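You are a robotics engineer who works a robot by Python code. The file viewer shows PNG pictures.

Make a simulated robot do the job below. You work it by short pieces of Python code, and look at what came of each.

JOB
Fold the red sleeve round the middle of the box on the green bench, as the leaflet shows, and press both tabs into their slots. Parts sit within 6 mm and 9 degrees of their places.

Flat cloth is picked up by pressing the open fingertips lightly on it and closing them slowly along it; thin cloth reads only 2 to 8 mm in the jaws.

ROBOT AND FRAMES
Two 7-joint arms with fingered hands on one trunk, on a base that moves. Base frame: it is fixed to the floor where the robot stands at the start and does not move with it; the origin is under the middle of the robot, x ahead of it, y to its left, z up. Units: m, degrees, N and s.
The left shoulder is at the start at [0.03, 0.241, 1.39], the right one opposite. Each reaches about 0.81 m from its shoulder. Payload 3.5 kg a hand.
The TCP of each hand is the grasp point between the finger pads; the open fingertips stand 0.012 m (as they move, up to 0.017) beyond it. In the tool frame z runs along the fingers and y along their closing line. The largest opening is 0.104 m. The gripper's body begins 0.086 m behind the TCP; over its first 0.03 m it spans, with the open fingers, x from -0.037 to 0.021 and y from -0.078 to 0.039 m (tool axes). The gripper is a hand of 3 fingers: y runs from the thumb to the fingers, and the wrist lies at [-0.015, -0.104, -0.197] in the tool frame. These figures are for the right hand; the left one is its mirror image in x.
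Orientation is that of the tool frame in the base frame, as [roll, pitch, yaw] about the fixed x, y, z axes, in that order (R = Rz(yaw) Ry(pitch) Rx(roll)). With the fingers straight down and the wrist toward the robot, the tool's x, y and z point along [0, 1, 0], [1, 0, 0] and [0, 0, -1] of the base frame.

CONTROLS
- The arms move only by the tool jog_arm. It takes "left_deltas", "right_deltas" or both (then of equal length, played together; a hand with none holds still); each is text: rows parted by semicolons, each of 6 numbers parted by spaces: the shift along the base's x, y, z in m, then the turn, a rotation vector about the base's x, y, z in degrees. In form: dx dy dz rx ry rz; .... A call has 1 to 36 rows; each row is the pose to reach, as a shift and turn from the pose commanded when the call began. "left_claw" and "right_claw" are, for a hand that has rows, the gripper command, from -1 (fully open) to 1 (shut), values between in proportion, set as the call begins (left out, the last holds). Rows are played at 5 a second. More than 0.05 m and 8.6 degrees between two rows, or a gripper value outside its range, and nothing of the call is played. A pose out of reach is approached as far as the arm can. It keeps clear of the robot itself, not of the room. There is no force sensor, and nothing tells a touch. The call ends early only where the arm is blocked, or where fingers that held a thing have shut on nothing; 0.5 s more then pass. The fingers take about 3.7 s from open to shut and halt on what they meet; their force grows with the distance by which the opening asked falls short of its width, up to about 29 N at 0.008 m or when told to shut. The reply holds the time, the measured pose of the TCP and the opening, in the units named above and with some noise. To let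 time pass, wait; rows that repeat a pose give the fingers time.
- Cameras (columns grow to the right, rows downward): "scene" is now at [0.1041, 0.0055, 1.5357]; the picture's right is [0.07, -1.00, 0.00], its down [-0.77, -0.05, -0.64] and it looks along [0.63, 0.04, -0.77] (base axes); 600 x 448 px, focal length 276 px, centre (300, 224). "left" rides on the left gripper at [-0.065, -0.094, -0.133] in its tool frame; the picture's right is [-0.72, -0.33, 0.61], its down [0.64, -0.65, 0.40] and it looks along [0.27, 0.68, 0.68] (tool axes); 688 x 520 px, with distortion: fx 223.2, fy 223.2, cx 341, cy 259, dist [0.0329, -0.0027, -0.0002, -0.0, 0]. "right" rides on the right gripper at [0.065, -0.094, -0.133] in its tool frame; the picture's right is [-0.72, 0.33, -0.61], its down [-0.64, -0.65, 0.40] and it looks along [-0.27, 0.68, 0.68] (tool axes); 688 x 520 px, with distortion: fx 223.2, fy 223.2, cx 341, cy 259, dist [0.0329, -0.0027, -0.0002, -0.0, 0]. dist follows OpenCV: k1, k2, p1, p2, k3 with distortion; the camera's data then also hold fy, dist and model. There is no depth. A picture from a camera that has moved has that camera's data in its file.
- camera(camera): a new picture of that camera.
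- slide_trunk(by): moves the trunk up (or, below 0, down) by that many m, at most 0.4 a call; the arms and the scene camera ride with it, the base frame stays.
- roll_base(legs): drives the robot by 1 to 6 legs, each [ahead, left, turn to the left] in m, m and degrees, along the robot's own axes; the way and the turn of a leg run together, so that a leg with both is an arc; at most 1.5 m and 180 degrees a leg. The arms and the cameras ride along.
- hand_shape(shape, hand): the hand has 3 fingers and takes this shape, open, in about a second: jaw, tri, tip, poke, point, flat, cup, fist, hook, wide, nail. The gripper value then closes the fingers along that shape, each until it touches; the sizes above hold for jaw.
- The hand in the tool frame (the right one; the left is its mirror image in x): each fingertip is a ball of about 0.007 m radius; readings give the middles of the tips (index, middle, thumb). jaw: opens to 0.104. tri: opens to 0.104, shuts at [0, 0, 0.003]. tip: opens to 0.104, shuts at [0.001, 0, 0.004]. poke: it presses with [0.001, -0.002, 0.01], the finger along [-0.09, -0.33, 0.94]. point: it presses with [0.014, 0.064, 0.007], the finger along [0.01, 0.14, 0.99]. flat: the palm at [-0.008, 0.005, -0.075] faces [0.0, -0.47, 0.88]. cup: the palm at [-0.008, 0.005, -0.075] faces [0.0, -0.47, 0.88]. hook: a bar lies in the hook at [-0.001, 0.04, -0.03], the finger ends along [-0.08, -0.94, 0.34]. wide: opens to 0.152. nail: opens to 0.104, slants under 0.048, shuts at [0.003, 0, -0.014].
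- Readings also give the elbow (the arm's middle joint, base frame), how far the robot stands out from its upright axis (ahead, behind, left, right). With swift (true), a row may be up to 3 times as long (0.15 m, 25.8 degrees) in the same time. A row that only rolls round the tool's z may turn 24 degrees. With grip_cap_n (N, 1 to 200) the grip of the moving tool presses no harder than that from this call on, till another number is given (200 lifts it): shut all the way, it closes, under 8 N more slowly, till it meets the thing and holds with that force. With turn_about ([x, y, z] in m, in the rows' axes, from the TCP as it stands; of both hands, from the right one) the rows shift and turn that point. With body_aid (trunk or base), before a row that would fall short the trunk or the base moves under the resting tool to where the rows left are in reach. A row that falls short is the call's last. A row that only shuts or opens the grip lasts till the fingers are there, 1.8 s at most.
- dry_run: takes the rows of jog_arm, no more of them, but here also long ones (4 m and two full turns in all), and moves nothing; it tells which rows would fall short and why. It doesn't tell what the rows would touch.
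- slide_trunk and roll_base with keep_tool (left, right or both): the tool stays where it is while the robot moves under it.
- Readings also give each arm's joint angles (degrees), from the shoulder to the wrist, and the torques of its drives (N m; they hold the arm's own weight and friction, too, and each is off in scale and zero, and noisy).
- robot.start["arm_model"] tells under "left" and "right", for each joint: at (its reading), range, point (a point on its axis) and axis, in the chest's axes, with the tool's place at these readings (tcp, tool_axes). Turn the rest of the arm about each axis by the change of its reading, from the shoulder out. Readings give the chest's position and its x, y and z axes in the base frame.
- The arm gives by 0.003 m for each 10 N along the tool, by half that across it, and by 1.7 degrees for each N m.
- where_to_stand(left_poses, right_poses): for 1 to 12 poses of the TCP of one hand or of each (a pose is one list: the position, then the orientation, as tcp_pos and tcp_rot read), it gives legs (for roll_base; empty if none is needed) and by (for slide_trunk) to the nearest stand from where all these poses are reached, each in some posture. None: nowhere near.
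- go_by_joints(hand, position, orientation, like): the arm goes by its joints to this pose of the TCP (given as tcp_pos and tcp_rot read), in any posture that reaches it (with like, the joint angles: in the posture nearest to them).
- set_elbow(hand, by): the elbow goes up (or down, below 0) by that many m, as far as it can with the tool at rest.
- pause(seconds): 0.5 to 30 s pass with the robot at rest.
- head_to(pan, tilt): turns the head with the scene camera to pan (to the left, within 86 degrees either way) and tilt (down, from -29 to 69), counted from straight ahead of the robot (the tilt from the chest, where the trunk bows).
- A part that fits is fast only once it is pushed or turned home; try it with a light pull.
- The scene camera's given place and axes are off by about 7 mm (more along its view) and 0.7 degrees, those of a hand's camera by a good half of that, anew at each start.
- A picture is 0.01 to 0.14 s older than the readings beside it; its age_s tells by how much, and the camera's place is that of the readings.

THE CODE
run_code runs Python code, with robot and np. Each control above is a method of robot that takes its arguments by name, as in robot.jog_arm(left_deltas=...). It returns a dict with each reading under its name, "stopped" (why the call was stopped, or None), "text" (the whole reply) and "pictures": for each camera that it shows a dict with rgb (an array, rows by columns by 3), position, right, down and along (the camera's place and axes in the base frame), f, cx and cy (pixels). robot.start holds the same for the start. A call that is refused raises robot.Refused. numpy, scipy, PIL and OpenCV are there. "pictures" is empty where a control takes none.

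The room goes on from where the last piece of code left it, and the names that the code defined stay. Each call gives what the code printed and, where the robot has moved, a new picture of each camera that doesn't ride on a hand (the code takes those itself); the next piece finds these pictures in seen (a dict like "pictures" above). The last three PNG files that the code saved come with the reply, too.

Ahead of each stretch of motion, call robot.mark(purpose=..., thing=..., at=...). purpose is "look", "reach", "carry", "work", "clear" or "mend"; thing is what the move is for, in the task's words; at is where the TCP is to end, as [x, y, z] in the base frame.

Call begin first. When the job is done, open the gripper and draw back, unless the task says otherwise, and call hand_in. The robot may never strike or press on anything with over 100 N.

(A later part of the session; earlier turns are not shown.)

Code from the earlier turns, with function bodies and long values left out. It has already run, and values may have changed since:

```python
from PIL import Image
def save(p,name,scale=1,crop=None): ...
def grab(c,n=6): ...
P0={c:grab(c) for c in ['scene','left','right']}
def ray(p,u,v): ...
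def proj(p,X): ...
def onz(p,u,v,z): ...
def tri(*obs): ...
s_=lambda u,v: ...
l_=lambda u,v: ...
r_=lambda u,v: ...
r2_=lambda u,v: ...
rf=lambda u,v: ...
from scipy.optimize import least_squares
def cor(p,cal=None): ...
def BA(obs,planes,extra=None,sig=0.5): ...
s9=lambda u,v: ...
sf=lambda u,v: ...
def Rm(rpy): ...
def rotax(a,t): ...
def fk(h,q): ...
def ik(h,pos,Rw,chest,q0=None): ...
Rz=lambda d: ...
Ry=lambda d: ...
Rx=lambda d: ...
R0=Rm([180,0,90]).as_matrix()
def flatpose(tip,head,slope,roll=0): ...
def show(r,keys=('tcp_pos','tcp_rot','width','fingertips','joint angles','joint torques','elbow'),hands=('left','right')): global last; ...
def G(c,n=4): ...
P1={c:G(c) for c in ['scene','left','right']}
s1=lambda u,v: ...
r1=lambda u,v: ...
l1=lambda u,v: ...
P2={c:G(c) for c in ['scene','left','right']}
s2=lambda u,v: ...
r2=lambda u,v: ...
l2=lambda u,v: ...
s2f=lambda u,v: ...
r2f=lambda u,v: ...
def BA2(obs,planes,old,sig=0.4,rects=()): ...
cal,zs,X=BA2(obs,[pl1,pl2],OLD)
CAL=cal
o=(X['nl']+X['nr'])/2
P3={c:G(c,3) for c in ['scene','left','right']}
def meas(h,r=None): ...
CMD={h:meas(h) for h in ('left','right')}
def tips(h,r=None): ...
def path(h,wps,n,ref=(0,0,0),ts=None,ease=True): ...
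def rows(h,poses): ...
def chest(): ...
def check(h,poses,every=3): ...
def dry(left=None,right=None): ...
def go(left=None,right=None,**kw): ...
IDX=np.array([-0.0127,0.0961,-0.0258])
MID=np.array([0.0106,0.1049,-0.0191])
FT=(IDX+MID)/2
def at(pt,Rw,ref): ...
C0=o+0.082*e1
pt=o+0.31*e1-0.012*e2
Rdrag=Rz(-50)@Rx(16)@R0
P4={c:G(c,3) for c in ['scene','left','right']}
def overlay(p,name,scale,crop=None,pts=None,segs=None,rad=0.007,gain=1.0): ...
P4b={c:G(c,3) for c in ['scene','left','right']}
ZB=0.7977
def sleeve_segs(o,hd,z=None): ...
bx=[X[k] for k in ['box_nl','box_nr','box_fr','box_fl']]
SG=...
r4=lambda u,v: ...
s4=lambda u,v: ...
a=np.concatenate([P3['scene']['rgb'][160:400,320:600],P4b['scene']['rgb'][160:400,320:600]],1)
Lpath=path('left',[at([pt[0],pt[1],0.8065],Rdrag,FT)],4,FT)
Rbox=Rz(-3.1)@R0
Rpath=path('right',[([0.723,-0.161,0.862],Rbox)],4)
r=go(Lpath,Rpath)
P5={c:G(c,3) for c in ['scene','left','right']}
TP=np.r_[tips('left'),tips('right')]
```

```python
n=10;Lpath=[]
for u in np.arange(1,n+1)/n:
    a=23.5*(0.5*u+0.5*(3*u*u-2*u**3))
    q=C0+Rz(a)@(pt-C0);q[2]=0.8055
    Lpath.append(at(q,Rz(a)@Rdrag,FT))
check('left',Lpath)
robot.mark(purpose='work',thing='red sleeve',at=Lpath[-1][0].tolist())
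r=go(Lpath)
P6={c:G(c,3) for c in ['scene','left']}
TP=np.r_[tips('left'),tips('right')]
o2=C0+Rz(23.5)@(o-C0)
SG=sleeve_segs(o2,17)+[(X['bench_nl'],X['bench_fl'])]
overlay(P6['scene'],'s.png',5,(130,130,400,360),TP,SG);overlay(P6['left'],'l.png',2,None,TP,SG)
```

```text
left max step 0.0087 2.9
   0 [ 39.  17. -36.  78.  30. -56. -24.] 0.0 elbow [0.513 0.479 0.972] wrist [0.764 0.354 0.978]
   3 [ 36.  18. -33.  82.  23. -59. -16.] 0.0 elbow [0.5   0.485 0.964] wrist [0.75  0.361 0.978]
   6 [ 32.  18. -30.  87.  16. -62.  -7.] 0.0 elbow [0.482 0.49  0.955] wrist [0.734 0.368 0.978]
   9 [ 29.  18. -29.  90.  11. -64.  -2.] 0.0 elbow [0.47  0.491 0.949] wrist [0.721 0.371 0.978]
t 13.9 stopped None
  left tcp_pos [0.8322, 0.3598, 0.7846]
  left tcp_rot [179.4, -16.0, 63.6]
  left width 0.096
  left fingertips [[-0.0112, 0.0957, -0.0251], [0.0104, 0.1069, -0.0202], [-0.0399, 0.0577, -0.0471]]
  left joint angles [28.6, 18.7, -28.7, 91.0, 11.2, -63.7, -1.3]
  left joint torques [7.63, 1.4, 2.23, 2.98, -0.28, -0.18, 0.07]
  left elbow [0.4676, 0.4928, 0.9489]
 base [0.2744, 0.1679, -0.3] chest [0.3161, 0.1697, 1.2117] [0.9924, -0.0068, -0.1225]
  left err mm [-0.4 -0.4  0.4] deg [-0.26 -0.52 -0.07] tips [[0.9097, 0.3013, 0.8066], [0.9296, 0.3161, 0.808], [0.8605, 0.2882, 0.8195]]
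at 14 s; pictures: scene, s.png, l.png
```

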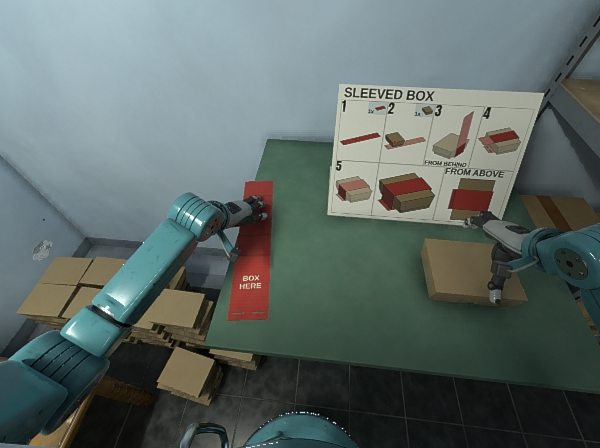

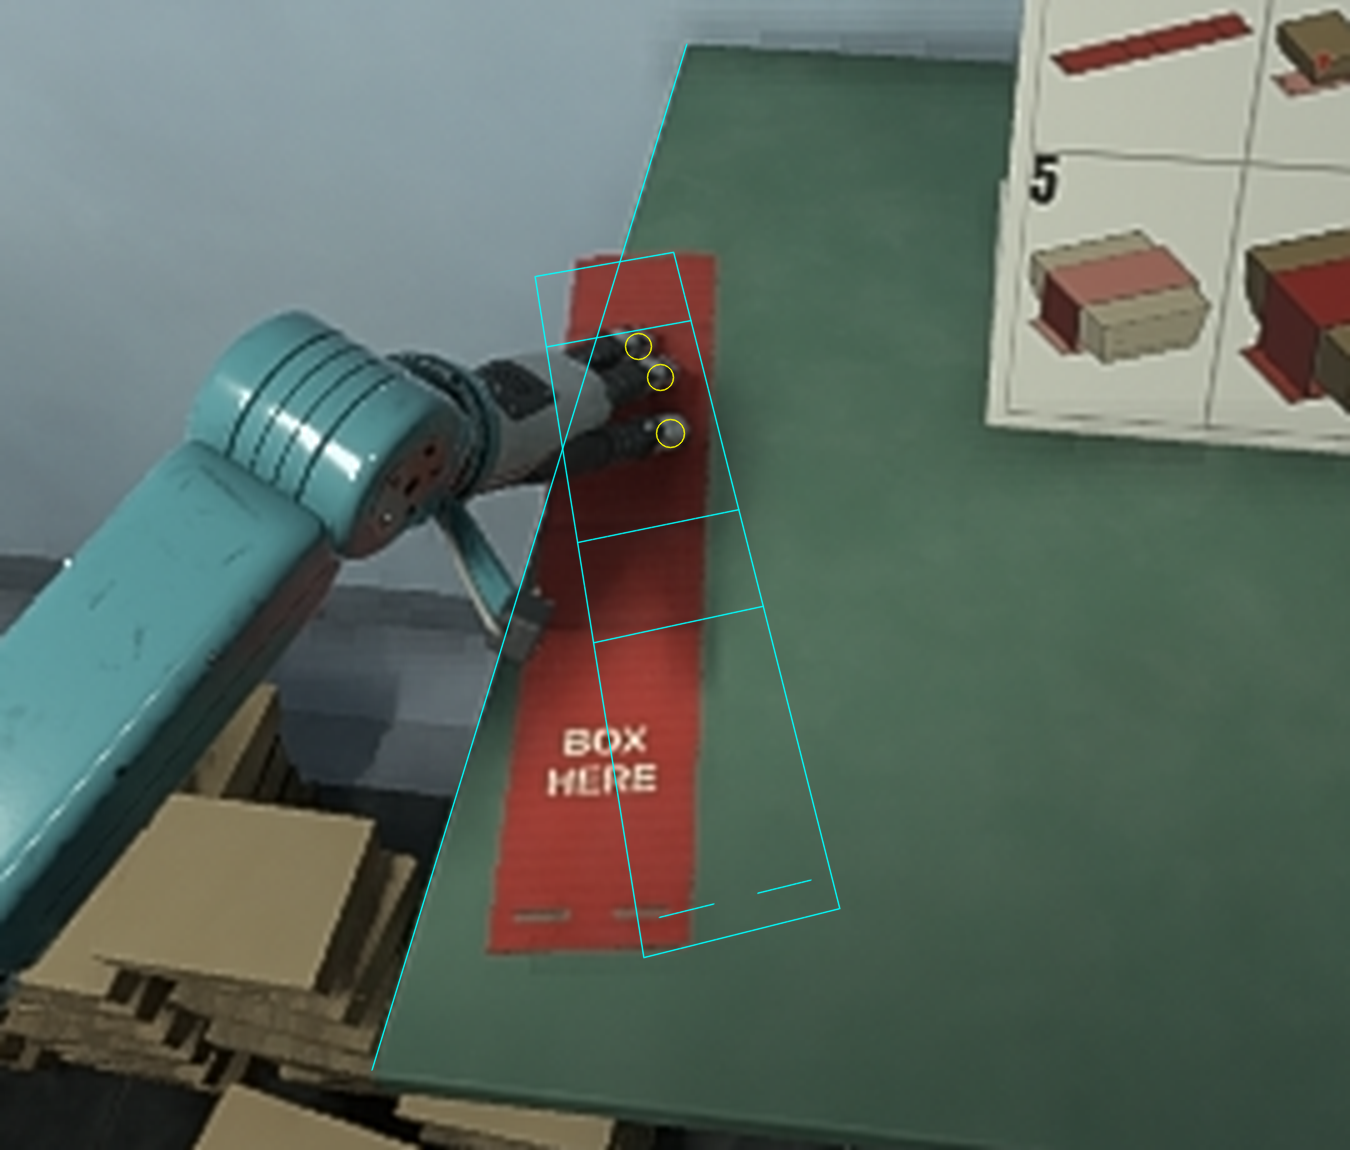

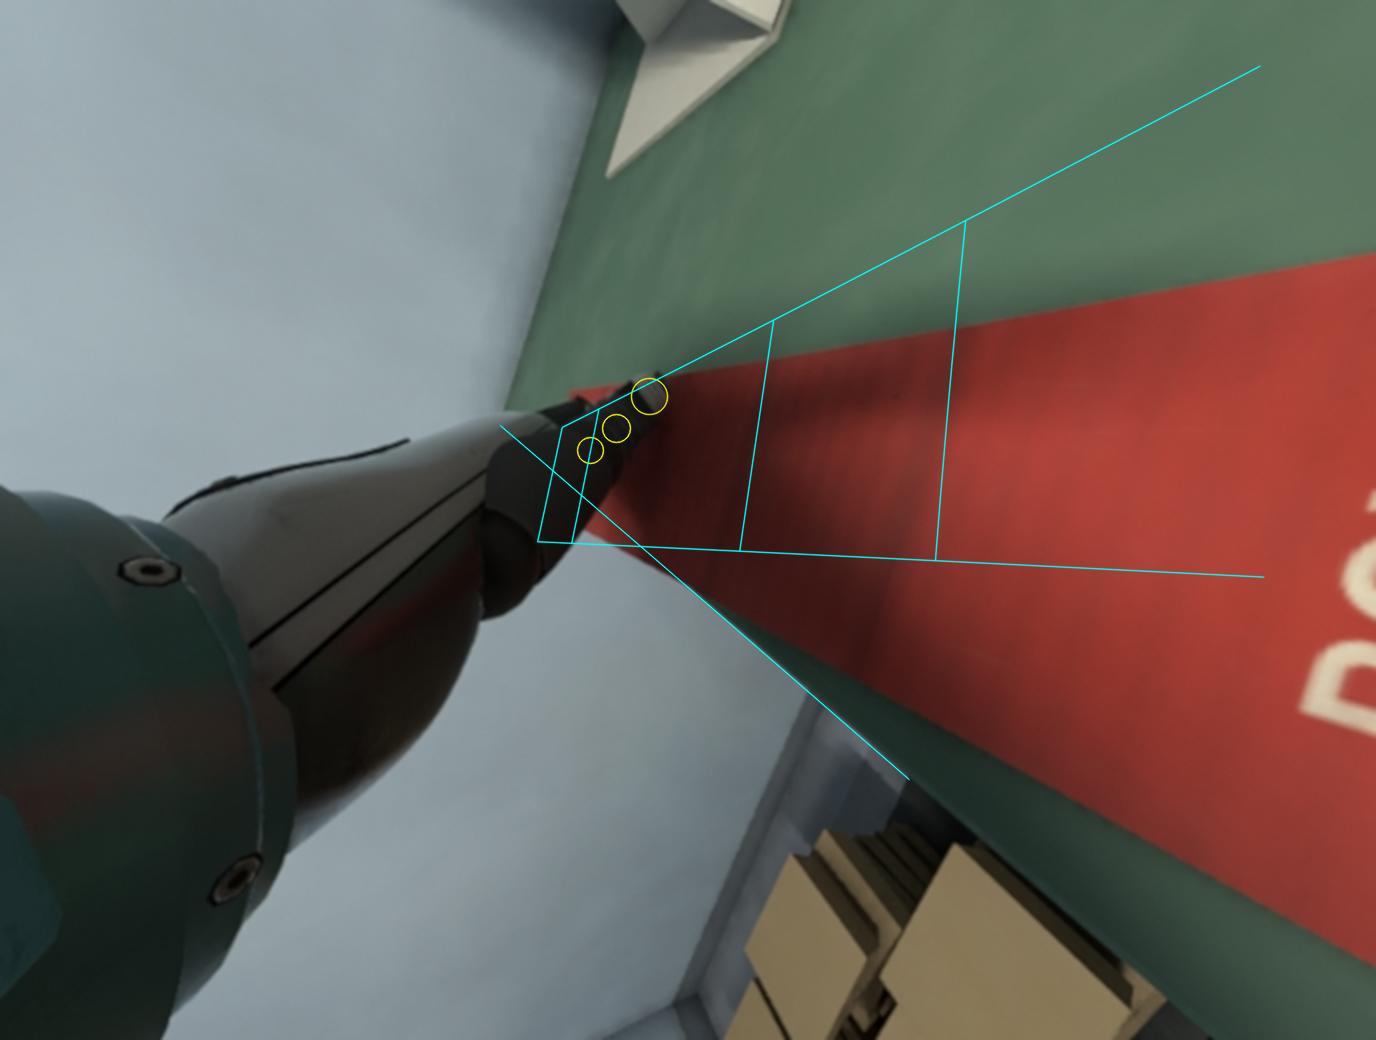

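```python
q=CMD['left'][0]+CMD['left'][1]@FT
Lpath=path('left',[at(q+[0,0.004,0],Rz(18)@CMD['left'][1],FT)],7,FT)
robot.mark(purpose='work',thing='red sleeve',at=Lpath[-1][0].tolist())
r=go(Lpath)
P7={c:G(c,3) for c in ['scene','left']}
TP=np.r_[tips('left'),tips('right')]
overlay(P7['scene'],'s.png',5,(130,130,400,360),TP,SG);overlay(P7['left'],'l.png',2,None,TP,SG)
```

```text
t 16.0 stopped None
  left tcp_pos [0.8209, 0.3343, 0.7851]
  left tcp_rot [179.6, -15.8, 81.5]
  left width 0.096
  left fingertips [[-0.0128, 0.096, -0.025], [0.0104, 0.1069, -0.0202], [-0.0399, 0.0577, -0.0471]]
  left joint angles [29.2, 11.9, -32.9, 90.8, -6.2, -74.2, 20.5]
  left joint torques [8.57, -0.51, 1.72, 2.92, -0.22, -0.02, 0.08]
  left elbow [0.473, 0.4557, 0.9414]
 base [0.2744, 0.1679, -0.3] chest [0.3161, 0.1697, 1.2116] [0.9924, -0.0068, -0.1225]
  left err mm [-0.1 -0.6  0.9] deg [-0.25 -0.35 -0.11] tips [[0.9128, 0.301, 0.8063], [0.9271, 0.3228, 0.8081], [0.8701, 0.2751, 0.8199]]
at 16 s; pictures: scene, s.png, l.png
```

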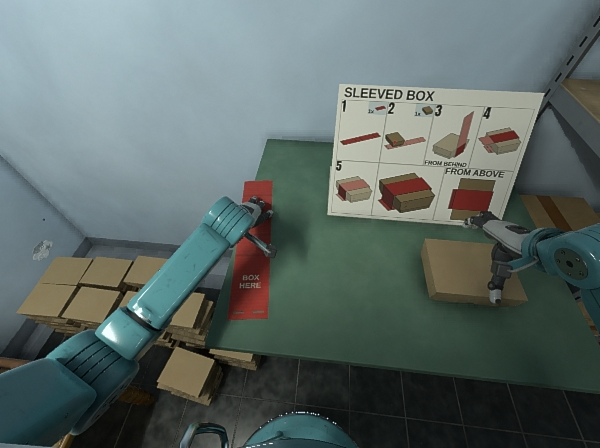

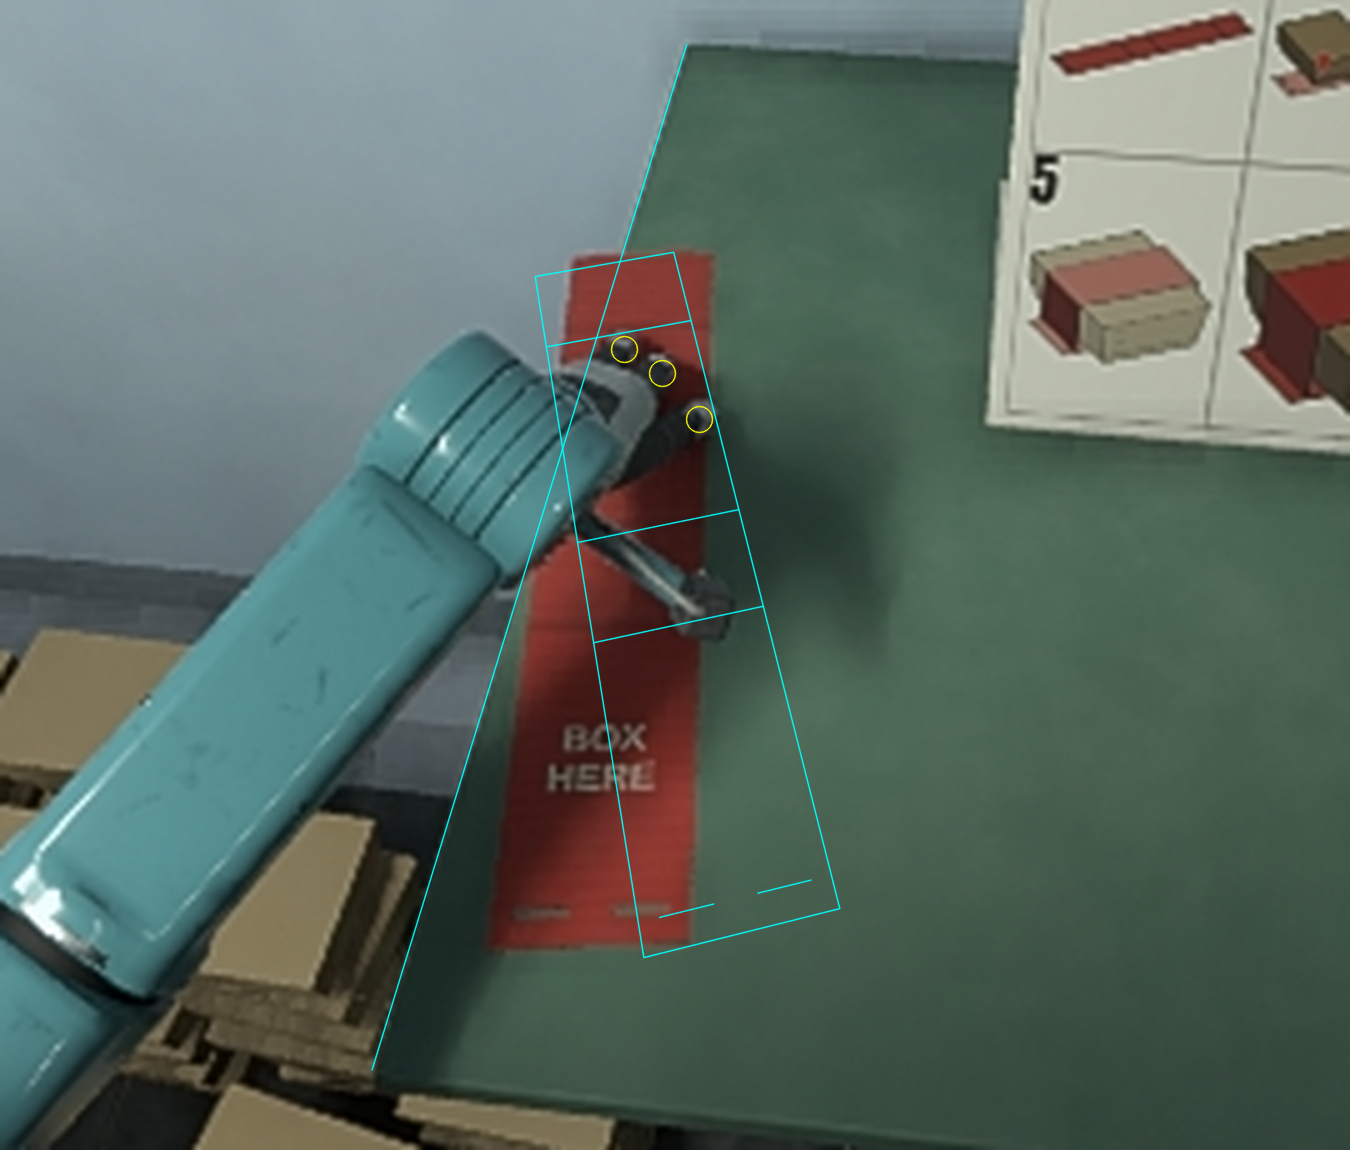

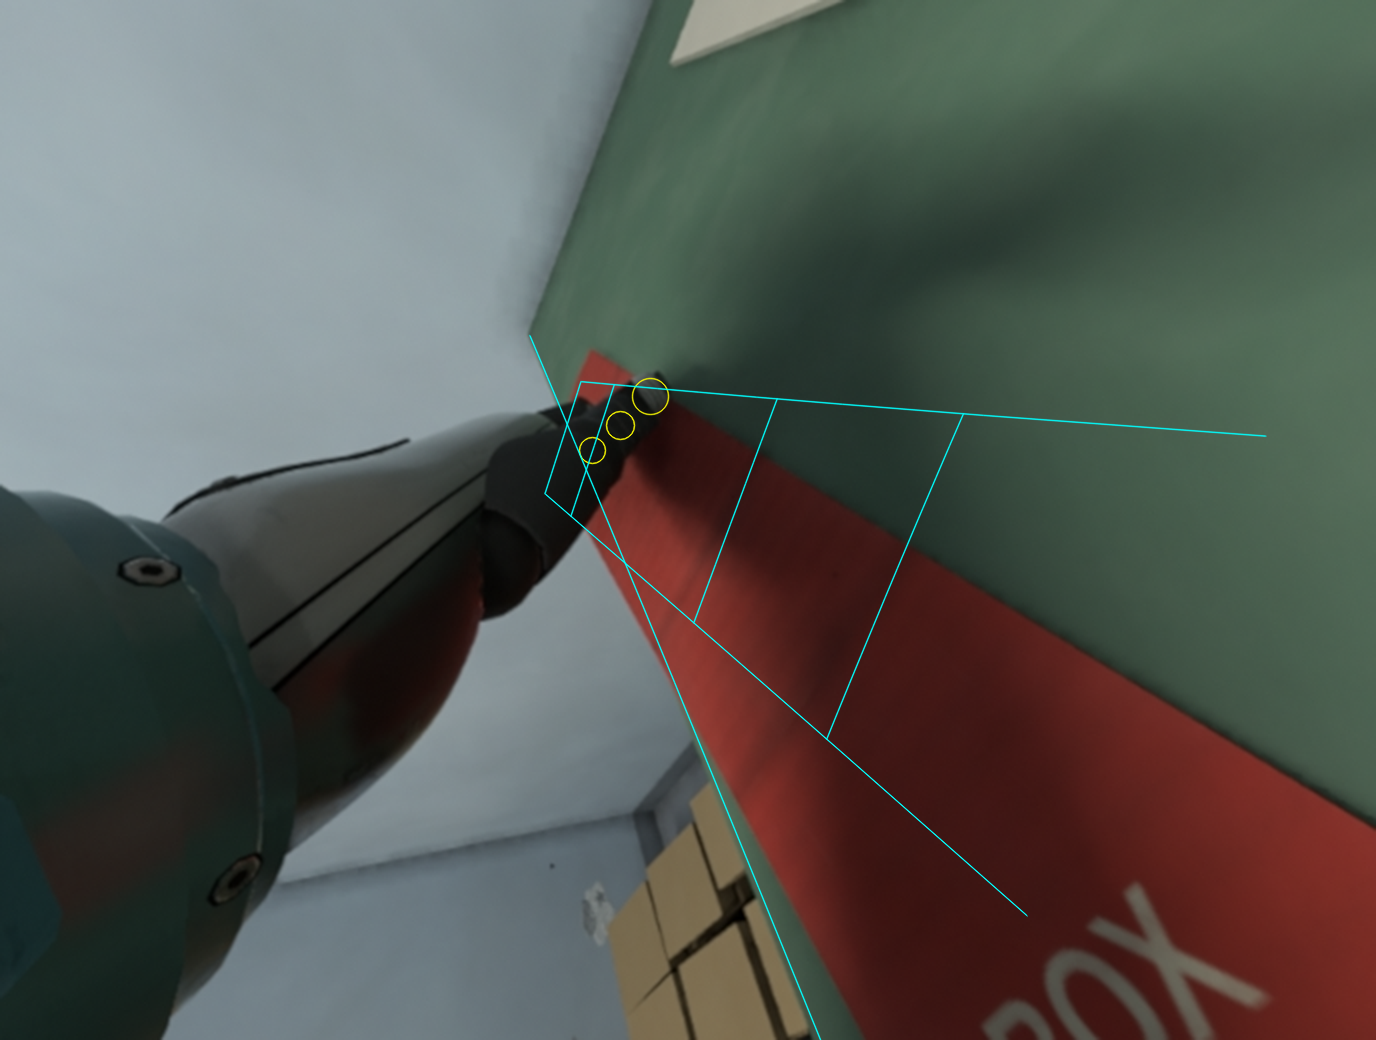

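```python
from scipy.ndimage import map_coordinates,gaussian_filter
def feat(p,kind):
    a=p['rgb'].astype(float)
    if kind=='rg': return a[...,0]-a[...,1]
    if kind=='nrg': return (a[...,0]-a[...,1])/(a[...,0]+a[...,1]+5)*150
    return a.mean(2)
def edgepts(p,a,b,kind='rg',n=25,w=4,thr=3,t0=.05,t1=.95):
    q=cor(p);F=gaussian_filter(feat(p,kind),.6);out=[]
    for t in np.linspace(t0,t1,n):
        Y=a+(b-a)*t
        if (Y-q['position'])@q['along']<0.4*np.linalg.norm(Y-q['position']):continue
        u=proj(q,Y)[0];d=proj(q,Y+(b-a)*.01)[0]-u;d/=np.linalg.norm(d);nn=np.array([-d[1],d[0]])
        s=np.arange(-w,w+.01,.1);U=u+s[:,None]*nn
        if U.min()<1 or U[:,0].max()>F.shape[1]-1 or U[:,1].max()>F.shape[0]-1:continue
        v=np.mean([map_coordinates(F,[U[:,1]-.5+k*d[1],U[:,0]-.5+k*d[0]],order=1) for k in (-1,0,1)],0)
        g=np.abs(gaussian_filter(np.gradient(v,.1),4));i=g.argmax()
        if g[i]>thr and 3<i<len(s)-4:out.append((t,U[i],nn))
    return out
def fitmodel(segf,x0,views,its=(6,3),prior=None):
    x=np.array(x0,float)
    for w in its:
        sg=segf(x);E=[(cor(v[0]),v[1],edgepts(v[0],*sg[v[1]],w=w,**(v[2] if len(v)>2 else {}))) for v in views]
        def f(x):
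            sg=segf(x);r=[]
            for q,i,e in E:
                if e:
                    a,b=sg[i];t=np.array([k[0] for k in e]);r+=list(((proj(q,a+(b-a)*t[:,None])-np.array([k[1] for k in e]))*np.array([k[2] for k in e])).sum(1))
            if prior:r+=list(prior(x))
            return np.array(r)
        s=least_squares(f,x,loss='cauchy',f_scale=.7,x_scale='jac');x=s.x
    print('n',[len(e[2]) for e in E],'med',np.median(np.abs(s.fun)).round(2),x)
    return x
ZS=0.8003
sv=lambda p,ii:[(p,i) for i in ii]
x_old=fitmodel(lambda x:sleeve_segs(x[:2],x[2],ZS),[o[0],o[1],-6.5],sv(P3['scene'],[0,4,5,6]))
x_old=fitmodel(lambda x:sleeve_segs(x[:2],x[2],x[3]),[o[0],o[1],-6.5,ZS],sv(P3['left'],[0,4,5,6]))
x_old=fitmodel(lambda x:sleeve_segs(x[:2],x[2],x[3]),[o[0],o[1],-6.5,ZS],sv(P3['right'],[4,5,6]))
a=onz(cor(P7['scene']),130+589/5,130+947/5,ZS)
xs=fitmodel(lambda x:sleeve_segs(x[:2],x[2],ZS),[a[0],a[1],5.5],sv(P7['scene'],[0,4,5,6]))
fitmodel(lambda x:sleeve_segs([xs[0],x[0]],x[1],x[2]),[xs[1],xs[2],ZS],sv(P7['left'],[5,6]),its=(12,4))
def box_segs(x):
    c=np.array([x[0],x[1],x[3]]);a=Rz(x[2])[:,0]*x[4]/2;b=Rz(x[2])[:,1]*x[5]/2
    k=[c-a+b,c-a-b,c+a-b,c+a+b];return [(k[i],k[(i+1)%4]) for i in range(4)]
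xb=[.7207,-.160,-3.1,.852,.126,.1665]
overlay(P5['right'],'r.png',5,(150,180,450,470),None,box_segs(xb),gain=1.5)
# finger geometry in the tool frame
def toolpt(p,u,v,x):
    cp=np.array([0.065,-0.094,-0.133]);M=np.array([[-0.719,0.3267,-0.6134],[-0.6406,-0.6539,0.4026],[-0.2696,0.6824,0.6794]])
    q=dict(p);q['position']=cp;q['right'],q['down'],q['along']=M
    oo,d=ray(cor(q),u,v);return oo+d*(x-oo[0])/d[0]
print('wide thumb IP',toolpt(P5['right'],645/2,762/2,.009),'tip',toolpt(P5['right'],599/2,870/2,0),'mcp',toolpt(P5['right'],770/2,695/2,0))
print('jaw thumb IP',toolpt(P5['right'],640/2,718/2,.009),'tip',toolpt(P5['right'],612/2,762/2,0),'mcp',toolpt(P5['right'],750/2,670/2,0))
```

```text
n [25, 25, 25, 25] med 0.1 [ 0.6151  0.2635 -6.6175]
n [25, 25, 25, 25] med 0.11 [ 0.6145  0.2634 -6.5935  0.8012]
n [25, 22, 25] med 0.09 [ 0.611   0.2621 -6.5159  0.8038]
n [25, 25, 18, 22] med 0.19 [0.6108 0.2908 4.9551]
n [13, 18] med 0.09 [0.2908 4.9988 0.8029]
wide thumb IP [ 0.009  -0.0645 -0.0366] tip [ 0.     -0.0829 -0.0186] mcp [ 0.     -0.0469 -0.0617]
jaw thumb IP [ 0.009  -0.0533 -0.0265] tip [ 0.     -0.059  -0.0035] mcp [ 0.     -0.0391 -0.0531]
at 16 s; pictures: r.png
```

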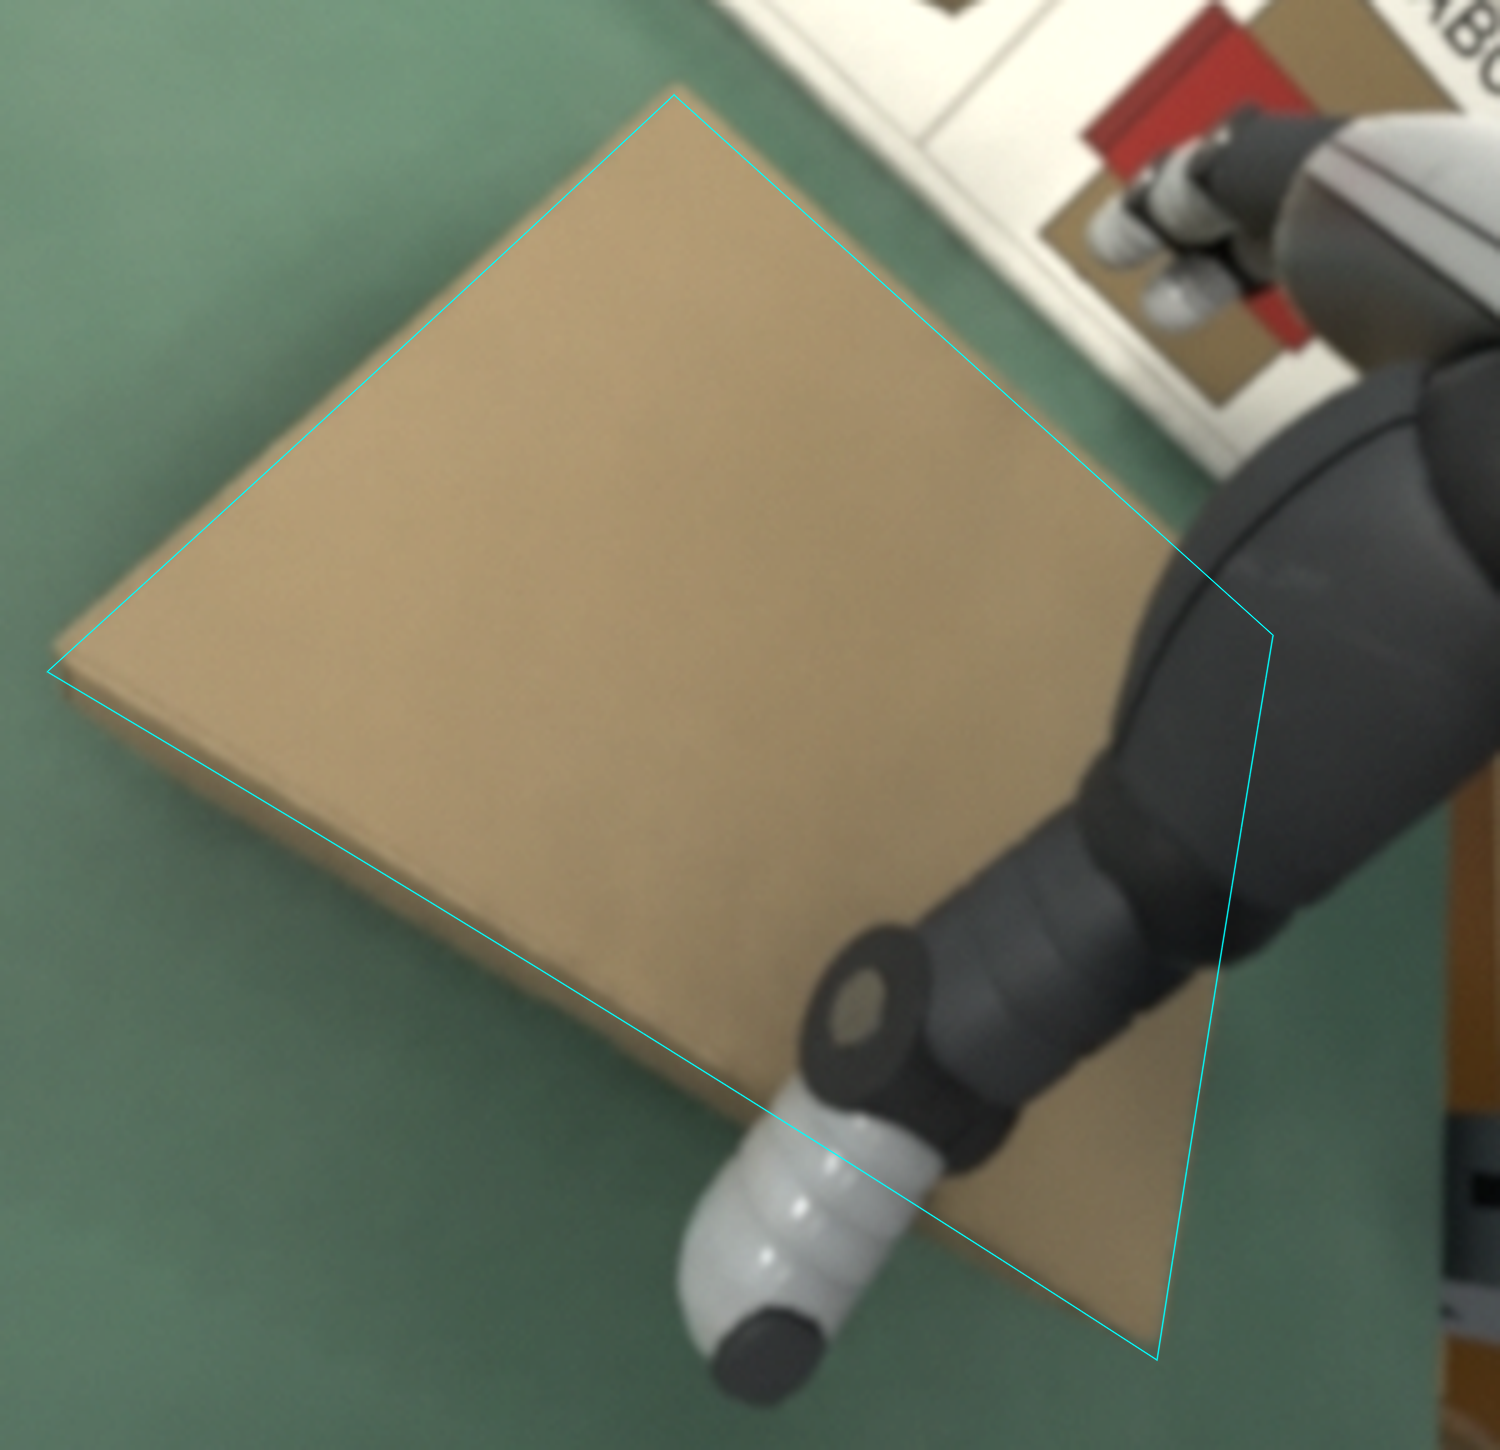

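```python
def sl_segs(x,z,W,Ln):
    a=Rz(x[2])[:,0];b=Rz(x[2])[:,1];o=np.array([x[0],x[1],z]);h=W/2
    return [(o+h*b,o-h*b),(o+Ln*a+h*b,o+Ln*a-h*b),(o+h*b,o+Ln*a+h*b),(o-h*b,o+Ln*a-h*b)]
def world(g):
    z=g[0]
    b=[(np.array([.565,g[18],z-.0015]),np.array([1.21,g[19],z-.0015]))]
    return sl_segs(g[3:6],z,g[1],g[2])+sl_segs(g[6:9],z,g[1],g[2])+box_segs([*g[9:12],*g[15:18]])+box_segs([*g[12:15],*g[15:18]])+b
g0=np.array([.801,.08,.401,.6148,.2635,-6.6,.6108,.2908,4.96,.7209,-.0979,-.75,.7225,-.160,-3.1,.852,.126,.1665,.3652,.3268])
B={'kind':'nrg'}
V=[]
for P in (P0,P1):
    for c in P:V+=[(P[c],i,B) for i in range(4)]
for P in (P2,P3):
    V+=[(P[c],i,B) for c in ('scene','left') for i in range(4)]+[(P['right'],i,B) for i in (1,2,3)]
    V+=[(P[c],16,{'kind':'gray'}) for c in ('left',)]+[(P['scene'],16,{'kind':'gray','t0':.4}),(P['right'],16,{'kind':'gray','t0':.5})]
    V+=[(P['right'],9,dict(B,t0=.5)),(P['right'],10,B)]
V+=[(P['left'],i,dict(B,t1=.65)) for P in (P4,P5) for i in (2,3)]+[(P4['right'],3,dict(B,t0=.4))]
V+=[(P7['scene'],4,B),(P7['scene'],5,B),(P7['scene'],6,dict(B,t1=.45)),(P7['scene'],7,B),(P7['left'],6,dict(B,t1=.65)),(P7['left'],7,dict(B,t1=.65))]
V+=[(P0['right'],i,B) for i in (9,10)]+[(P0['left'],i,B) for i in (9,)]+[(P1['scene'],10,B)]
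V+=[(P5['right'],13,dict(B,t1=.35)),(P5['right'],14,dict(B,t0=.35)),(P5['right'],15,B),(P5['right'],12,dict(kind='gray',t1=.6,thr=1.5)),(P4['right'],13,dict(B,t1=.6)),(P4['right'],14,dict(B,t0=.6)),(P4['right'],12,dict(kind='gray',t0=.5,thr=1.5))]
V+=[(P5['scene'],14,dict(B,t0=.3)),(P5['scene'],12,dict(kind='gray',t1=.5,thr=1.5)),(P4['scene'],13,dict(B,t1=.4))]
def gfit(V,g,cal,w,world=world,gprior=None):
    sg_=world(g);E=[(v[0],v[1],edgepts(v[0],*sg_[v[1]],w=w,n=12,**v[2])) for v in V]
    E=[(p,i,np.array([k[0] for k in e]),np.array([k[1] for k in e]),np.array([k[2] for k in e])) for p,i,e in E if e]
    pl_={id(e[0]):e[0] for e in E};ids=list(pl_);cams=['scene','left','right'];ng=len(g)
    sg={'scene':np.r_[.004,.004,.007,[np.radians(.5)]*3],'left':np.r_[.0025,.0025,.004,[np.radians(.3)]*3]};sg['right']=sg['left']
    def f(x):
        cal={c:x[ng+6*i:ng+6*i+6] for i,c in enumerate(cams)};r=[cal[c]/sg[c] for c in cams];Q={}
        for j,i in enumerate(ids):
            e=x[ng+18+6*j:ng+24+6*j];p=pl_[i];r.append(e/np.r_[[.0007]*3,[.0015]*3]);Q[i]=cor(p,{p['cam']:cal[p['cam']]+e})
        W=world(x[:ng])
        for p,i,t,U,N in E:
            a,b=W[i];r.append(((proj(Q[id(p)],a+(b-a)*t[:,None])-U)*N).sum(1)/.6)
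        if gprior:r.append(gprior(x[:ng]))
        return np.concatenate(r)
    s=least_squares(f,np.r_[g,np.concatenate([cal[c] for c in cams]),np.zeros(6*len(ids))],loss='soft_l1',f_scale=1.5,x_scale='jac',max_nfev=25)
    sd=np.sqrt(np.diag(np.linalg.pinv(s.jac.T@s.jac)))
    print(s.cost,len(s.fun));print(s.x[:ng]);print(sd[:ng])
    return s.x[:ng],{c:s.x[ng+6*i:ng+6*i+6] for i,c in enumerate(cams)}
CAL_old=dict(CAL)
g,CAL=gfit(V,g0,CAL,7);g,CAL=gfit(V,g,CAL,4);print(CAL)
```

```text
87.96976093775606 1075
[ 0.8015  0.081   0.4016  0.6129  0.2617 -6.3454  0.608   0.2888  5.3075  0.7206 -0.0994 -0.9751  0.7207 -0.1601 -3.0479  0.8528  0.1283  0.1696
  0.3624  0.3276]
[0.0022 0.0002 0.0011 0.0012 0.0016 0.1087 0.0017 0.0017 0.1566 0.0014 0.0018 0.27   0.0015 0.0018 0.1737 0.0024 0.0006 0.001  0.0015 0.002 ]
51.340067487726785 1073
[ 0.8016  0.081   0.4016  0.6129  0.2617 -6.345   0.608   0.2889  5.2768  0.7207 -0.0995 -0.9908  0.7207 -0.1601 -3.0943  0.8529  0.1283  0.1696
  0.3627  0.3275]
[0.0022 0.0002 0.0011 0.0012 0.0016 0.1085 0.0017 0.0017 0.1563 0.0014 0.0018 0.2675 0.0015 0.0018 0.1727 0.0024 0.0006 0.001  0.0015 0.002 ]
{'scene': array([ 0.002 ,  0.0044,  0.0039, -0.0169,  0.0002,  0.0074]), 'left': array([-0.0002, -0.0014, -0.0027, -0.0034, -0.0004, -0.0065]), 'right': array([-0.0008,  0.001 , -0.0025,  0.0024, -0.0013, -0.0025])}
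at 16 s; pictures: none, as the robot has not moved
```

```python
ZS=0.8015;ZB=0.80
CMD['right']=(CMD['right'][0]+[-0.0015,0.0007,0.003],CMD['right'][1])
THB=np.array([-0.0399,0.0577,-0.0471]);CAML=np.array([-0.065,-0.094,-0.133])
def RL(head,slope,roll): return Rz(head)@Ry(slope)@Rx(roll)@Ry(-28)@R0
edge=lambda x:0.3627-0.0546*(x-0.565)
pI=CMD['left'][0]+CMD['left'][1]@IDX;Rc_=CMD['left'][1];print(pI)
wps=[at(pI+[0,.011,0],Rc_,IDX),at(pI+[0.001,.022,.019],RL(-11,26,17),IDX),at([0.925,0.390,0.818],RL(-30,15,11),IDX),at([0.928,0.394,0.782],RL(-35,12,10),IDX)]
Lpath=path('left',wps,13,IDX,ts=[0,3,5,10,13],ease=False)
for p,Rw in Lpath:print((p+Rw@IDX).round(3),(p+Rw@MID).round(3),(p+Rw@THB).round(3),(p+Rw@CAML).round(3))
Rpath=path('right',[([0.7207,-0.1601,0.834],Rbox)],13)
check('left',Lpath);dry(Lpath,Rpath)
```

```text
[0.9132 0.3016 0.8055]
[0.913 0.305 0.806] [0.925 0.327 0.805] [0.87  0.279 0.818] [0.713 0.254 0.894]
[0.913 0.308 0.806] [0.925 0.331 0.805] [0.87  0.282 0.818] [0.713 0.257 0.894]
[0.913 0.313 0.806] [0.925 0.335 0.805] [0.87  0.287 0.818] [0.713 0.262 0.894]
[0.913 0.317 0.815] [0.927 0.339 0.815] [0.869 0.295 0.828] [0.71  0.282 0.903]
[0.914 0.324 0.825] [0.93  0.344 0.824] [0.867 0.306 0.837] [0.707 0.311 0.911]
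[0.916 0.335 0.824] [0.933 0.354 0.824] [0.867 0.321 0.836] [0.707 0.339 0.907]
[0.918 0.351 0.823] [0.937 0.369 0.823] [0.868 0.341 0.835] [0.708 0.372 0.899]
[0.921 0.369 0.822] [0.94  0.385 0.822] [0.87  0.362 0.832] [0.71  0.405 0.889]
[0.923 0.383 0.82 ] [0.944 0.398 0.82 ] [0.872 0.379 0.828] [0.712 0.433 0.879]
[0.925 0.39  0.818] [0.946 0.404 0.818] [0.874 0.389 0.825] [0.715 0.451 0.87 ]
[0.926 0.392 0.811] [0.948 0.406 0.811] [0.875 0.392 0.817] [0.718 0.461 0.859]
[0.927 0.393 0.798] [0.949 0.407 0.798] [0.876 0.395 0.804] [0.72  0.469 0.842]
[0.928 0.394 0.782] [0.95  0.407 0.782] [0.877 0.397 0.787] [0.722 0.474 0.824]
left max step 0.0227 6.3
   0 [ 29.  12. -33.  90.  -6. -74.  20.] 0.0 elbow [0.474 0.457 0.943] wrist [0.712 0.314 0.978]
   3 [ 29.  16. -31.  93.   0. -72.  15.] 0.0 elbow [0.472 0.479 0.947] wrist [0.713 0.342 0.987]
   6 [ 29.  29. -28.  91.  23. -55.  -2.] 0.0 elbow [0.462 0.542 0.966] wrist [0.721 0.436 0.979]
   9 [ 30.  36. -29.  78.  53. -36. -28.] 0.0 elbow [0.46  0.576 0.987] wrist [0.732 0.521 0.944]
   12 [ 33.  31. -28.  61.  78. -32. -61.] 0.0 elbow [0.476 0.555 0.982] wrist [0.742 0.546 0.895]
every row is in reach
left fingertips at the last pose, as now bent (base frame): [[0.928, 0.394, 0.781], [0.951, 0.405, 0.783], [0.876, 0.396, 0.787]]
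right fingertips at the last pose, as now bent (base frame): [[0.804, -0.159, 0.847], [0.803, -0.176, 0.845], [0.638, -0.156, 0.848]]
at 16 s; pictures: scene
```

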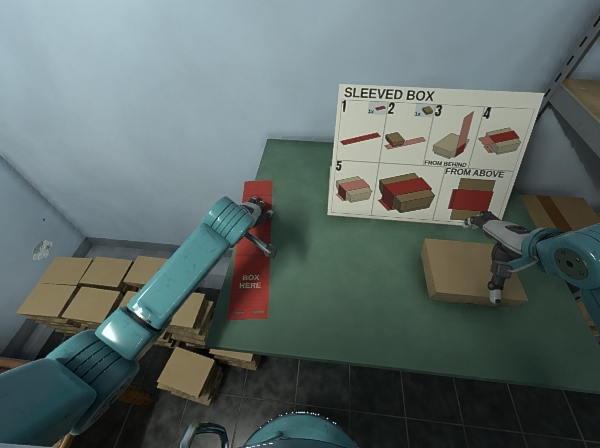

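```python
robot.mark(purpose='reach',thing='box',at=Rpath[-1][0].tolist())
r=go(Lpath,Rpath)
P8={c:G(c,3) for c in ['scene','left','right']}
TP=np.r_[tips('left'),tips('right')]
xb=[.7207,-.1601,-3.1,.853,.1275,.169]
a=fitmodel(lambda x:sl_segs(x,ZS,.081,.4016),[.608,.292,6.5],[(P8['scene'],i,B) for i in range(4)],its=(8,4,3))
xs=a
SG=sleeve_segs(xs[:2],xs[2],ZS)+box_segs(xb)+[world(g)[16]]
overlay(P8['scene'],'s.png',3.5,(100,130,560,360),TP,SG);overlay(P8['left'],'l.png',2,None,TP,SG);overlay(P8['right'],'r.png',2,None,TP,SG,gain=1.3)
```

```text
t 19.1 stopped None
  left tcp_pos [0.8737, 0.4609, 0.7339]
  left tcp_rot [164.2, -9.5, 52.9]
  left width 0.096
  left fingertips [[-0.0128, 0.096, -0.025], [0.0109, 0.106, -0.0197], [-0.0398, 0.0564, -0.0473]]
  left joint angles [34.2, 33.3, -32.6, 60.9, 81.0, -29.2, -59.9]
  left joint torques [10.17, 5.0, 3.46, 3.6, 0.34, 0.61, 0.14]
  left elbow [0.4789, 0.5596, 0.9869]
  right tcp_pos [0.7207, -0.1594, 0.8337]
  right tcp_rot [-179.7, -0.1, 87.0]
  right width 0.1523
  right fingertips [[0.0058, 0.0837, -0.0156], [-0.0108, 0.0827, -0.0123], [0.0013, -0.0839, -0.0155]]
  right joint angles [5.7, 37.0, -5.2, 118.4, 24.3, -74.4, 23.9]
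  right joint torques [4.22, 6.0, 3.31, 2.2, -0.11, 0.31, -0.22]
  right elbow [0.3575, -0.2517, 0.9638]
 base [0.2744, 0.1679, -0.3] chest [0.3163, 0.17, 1.2108] [0.9924, -0.0068, -0.1231]
  left err mm [ 1.1 -1.5  0. ] deg [-0.21  0.18  0.  ] tips [[0.9293, 0.3926, 0.7813], [0.9525, 0.4049, 0.7829], [0.877, 0.3966, 0.7874]]
  right err mm [ 0.   0.7 -0.3] deg [0.12 0.29 0.1 ] tips [[0.8047, -0.158, 0.8489], [0.8028, -0.1745, 0.8455], [0.6371, -0.1537, 0.8496]]
n [25, 25, 25, 25] med 0.1 [0.6084 0.2879 7.9125]
at 19 s; pictures: scene, s.png, l.png, r.png
```

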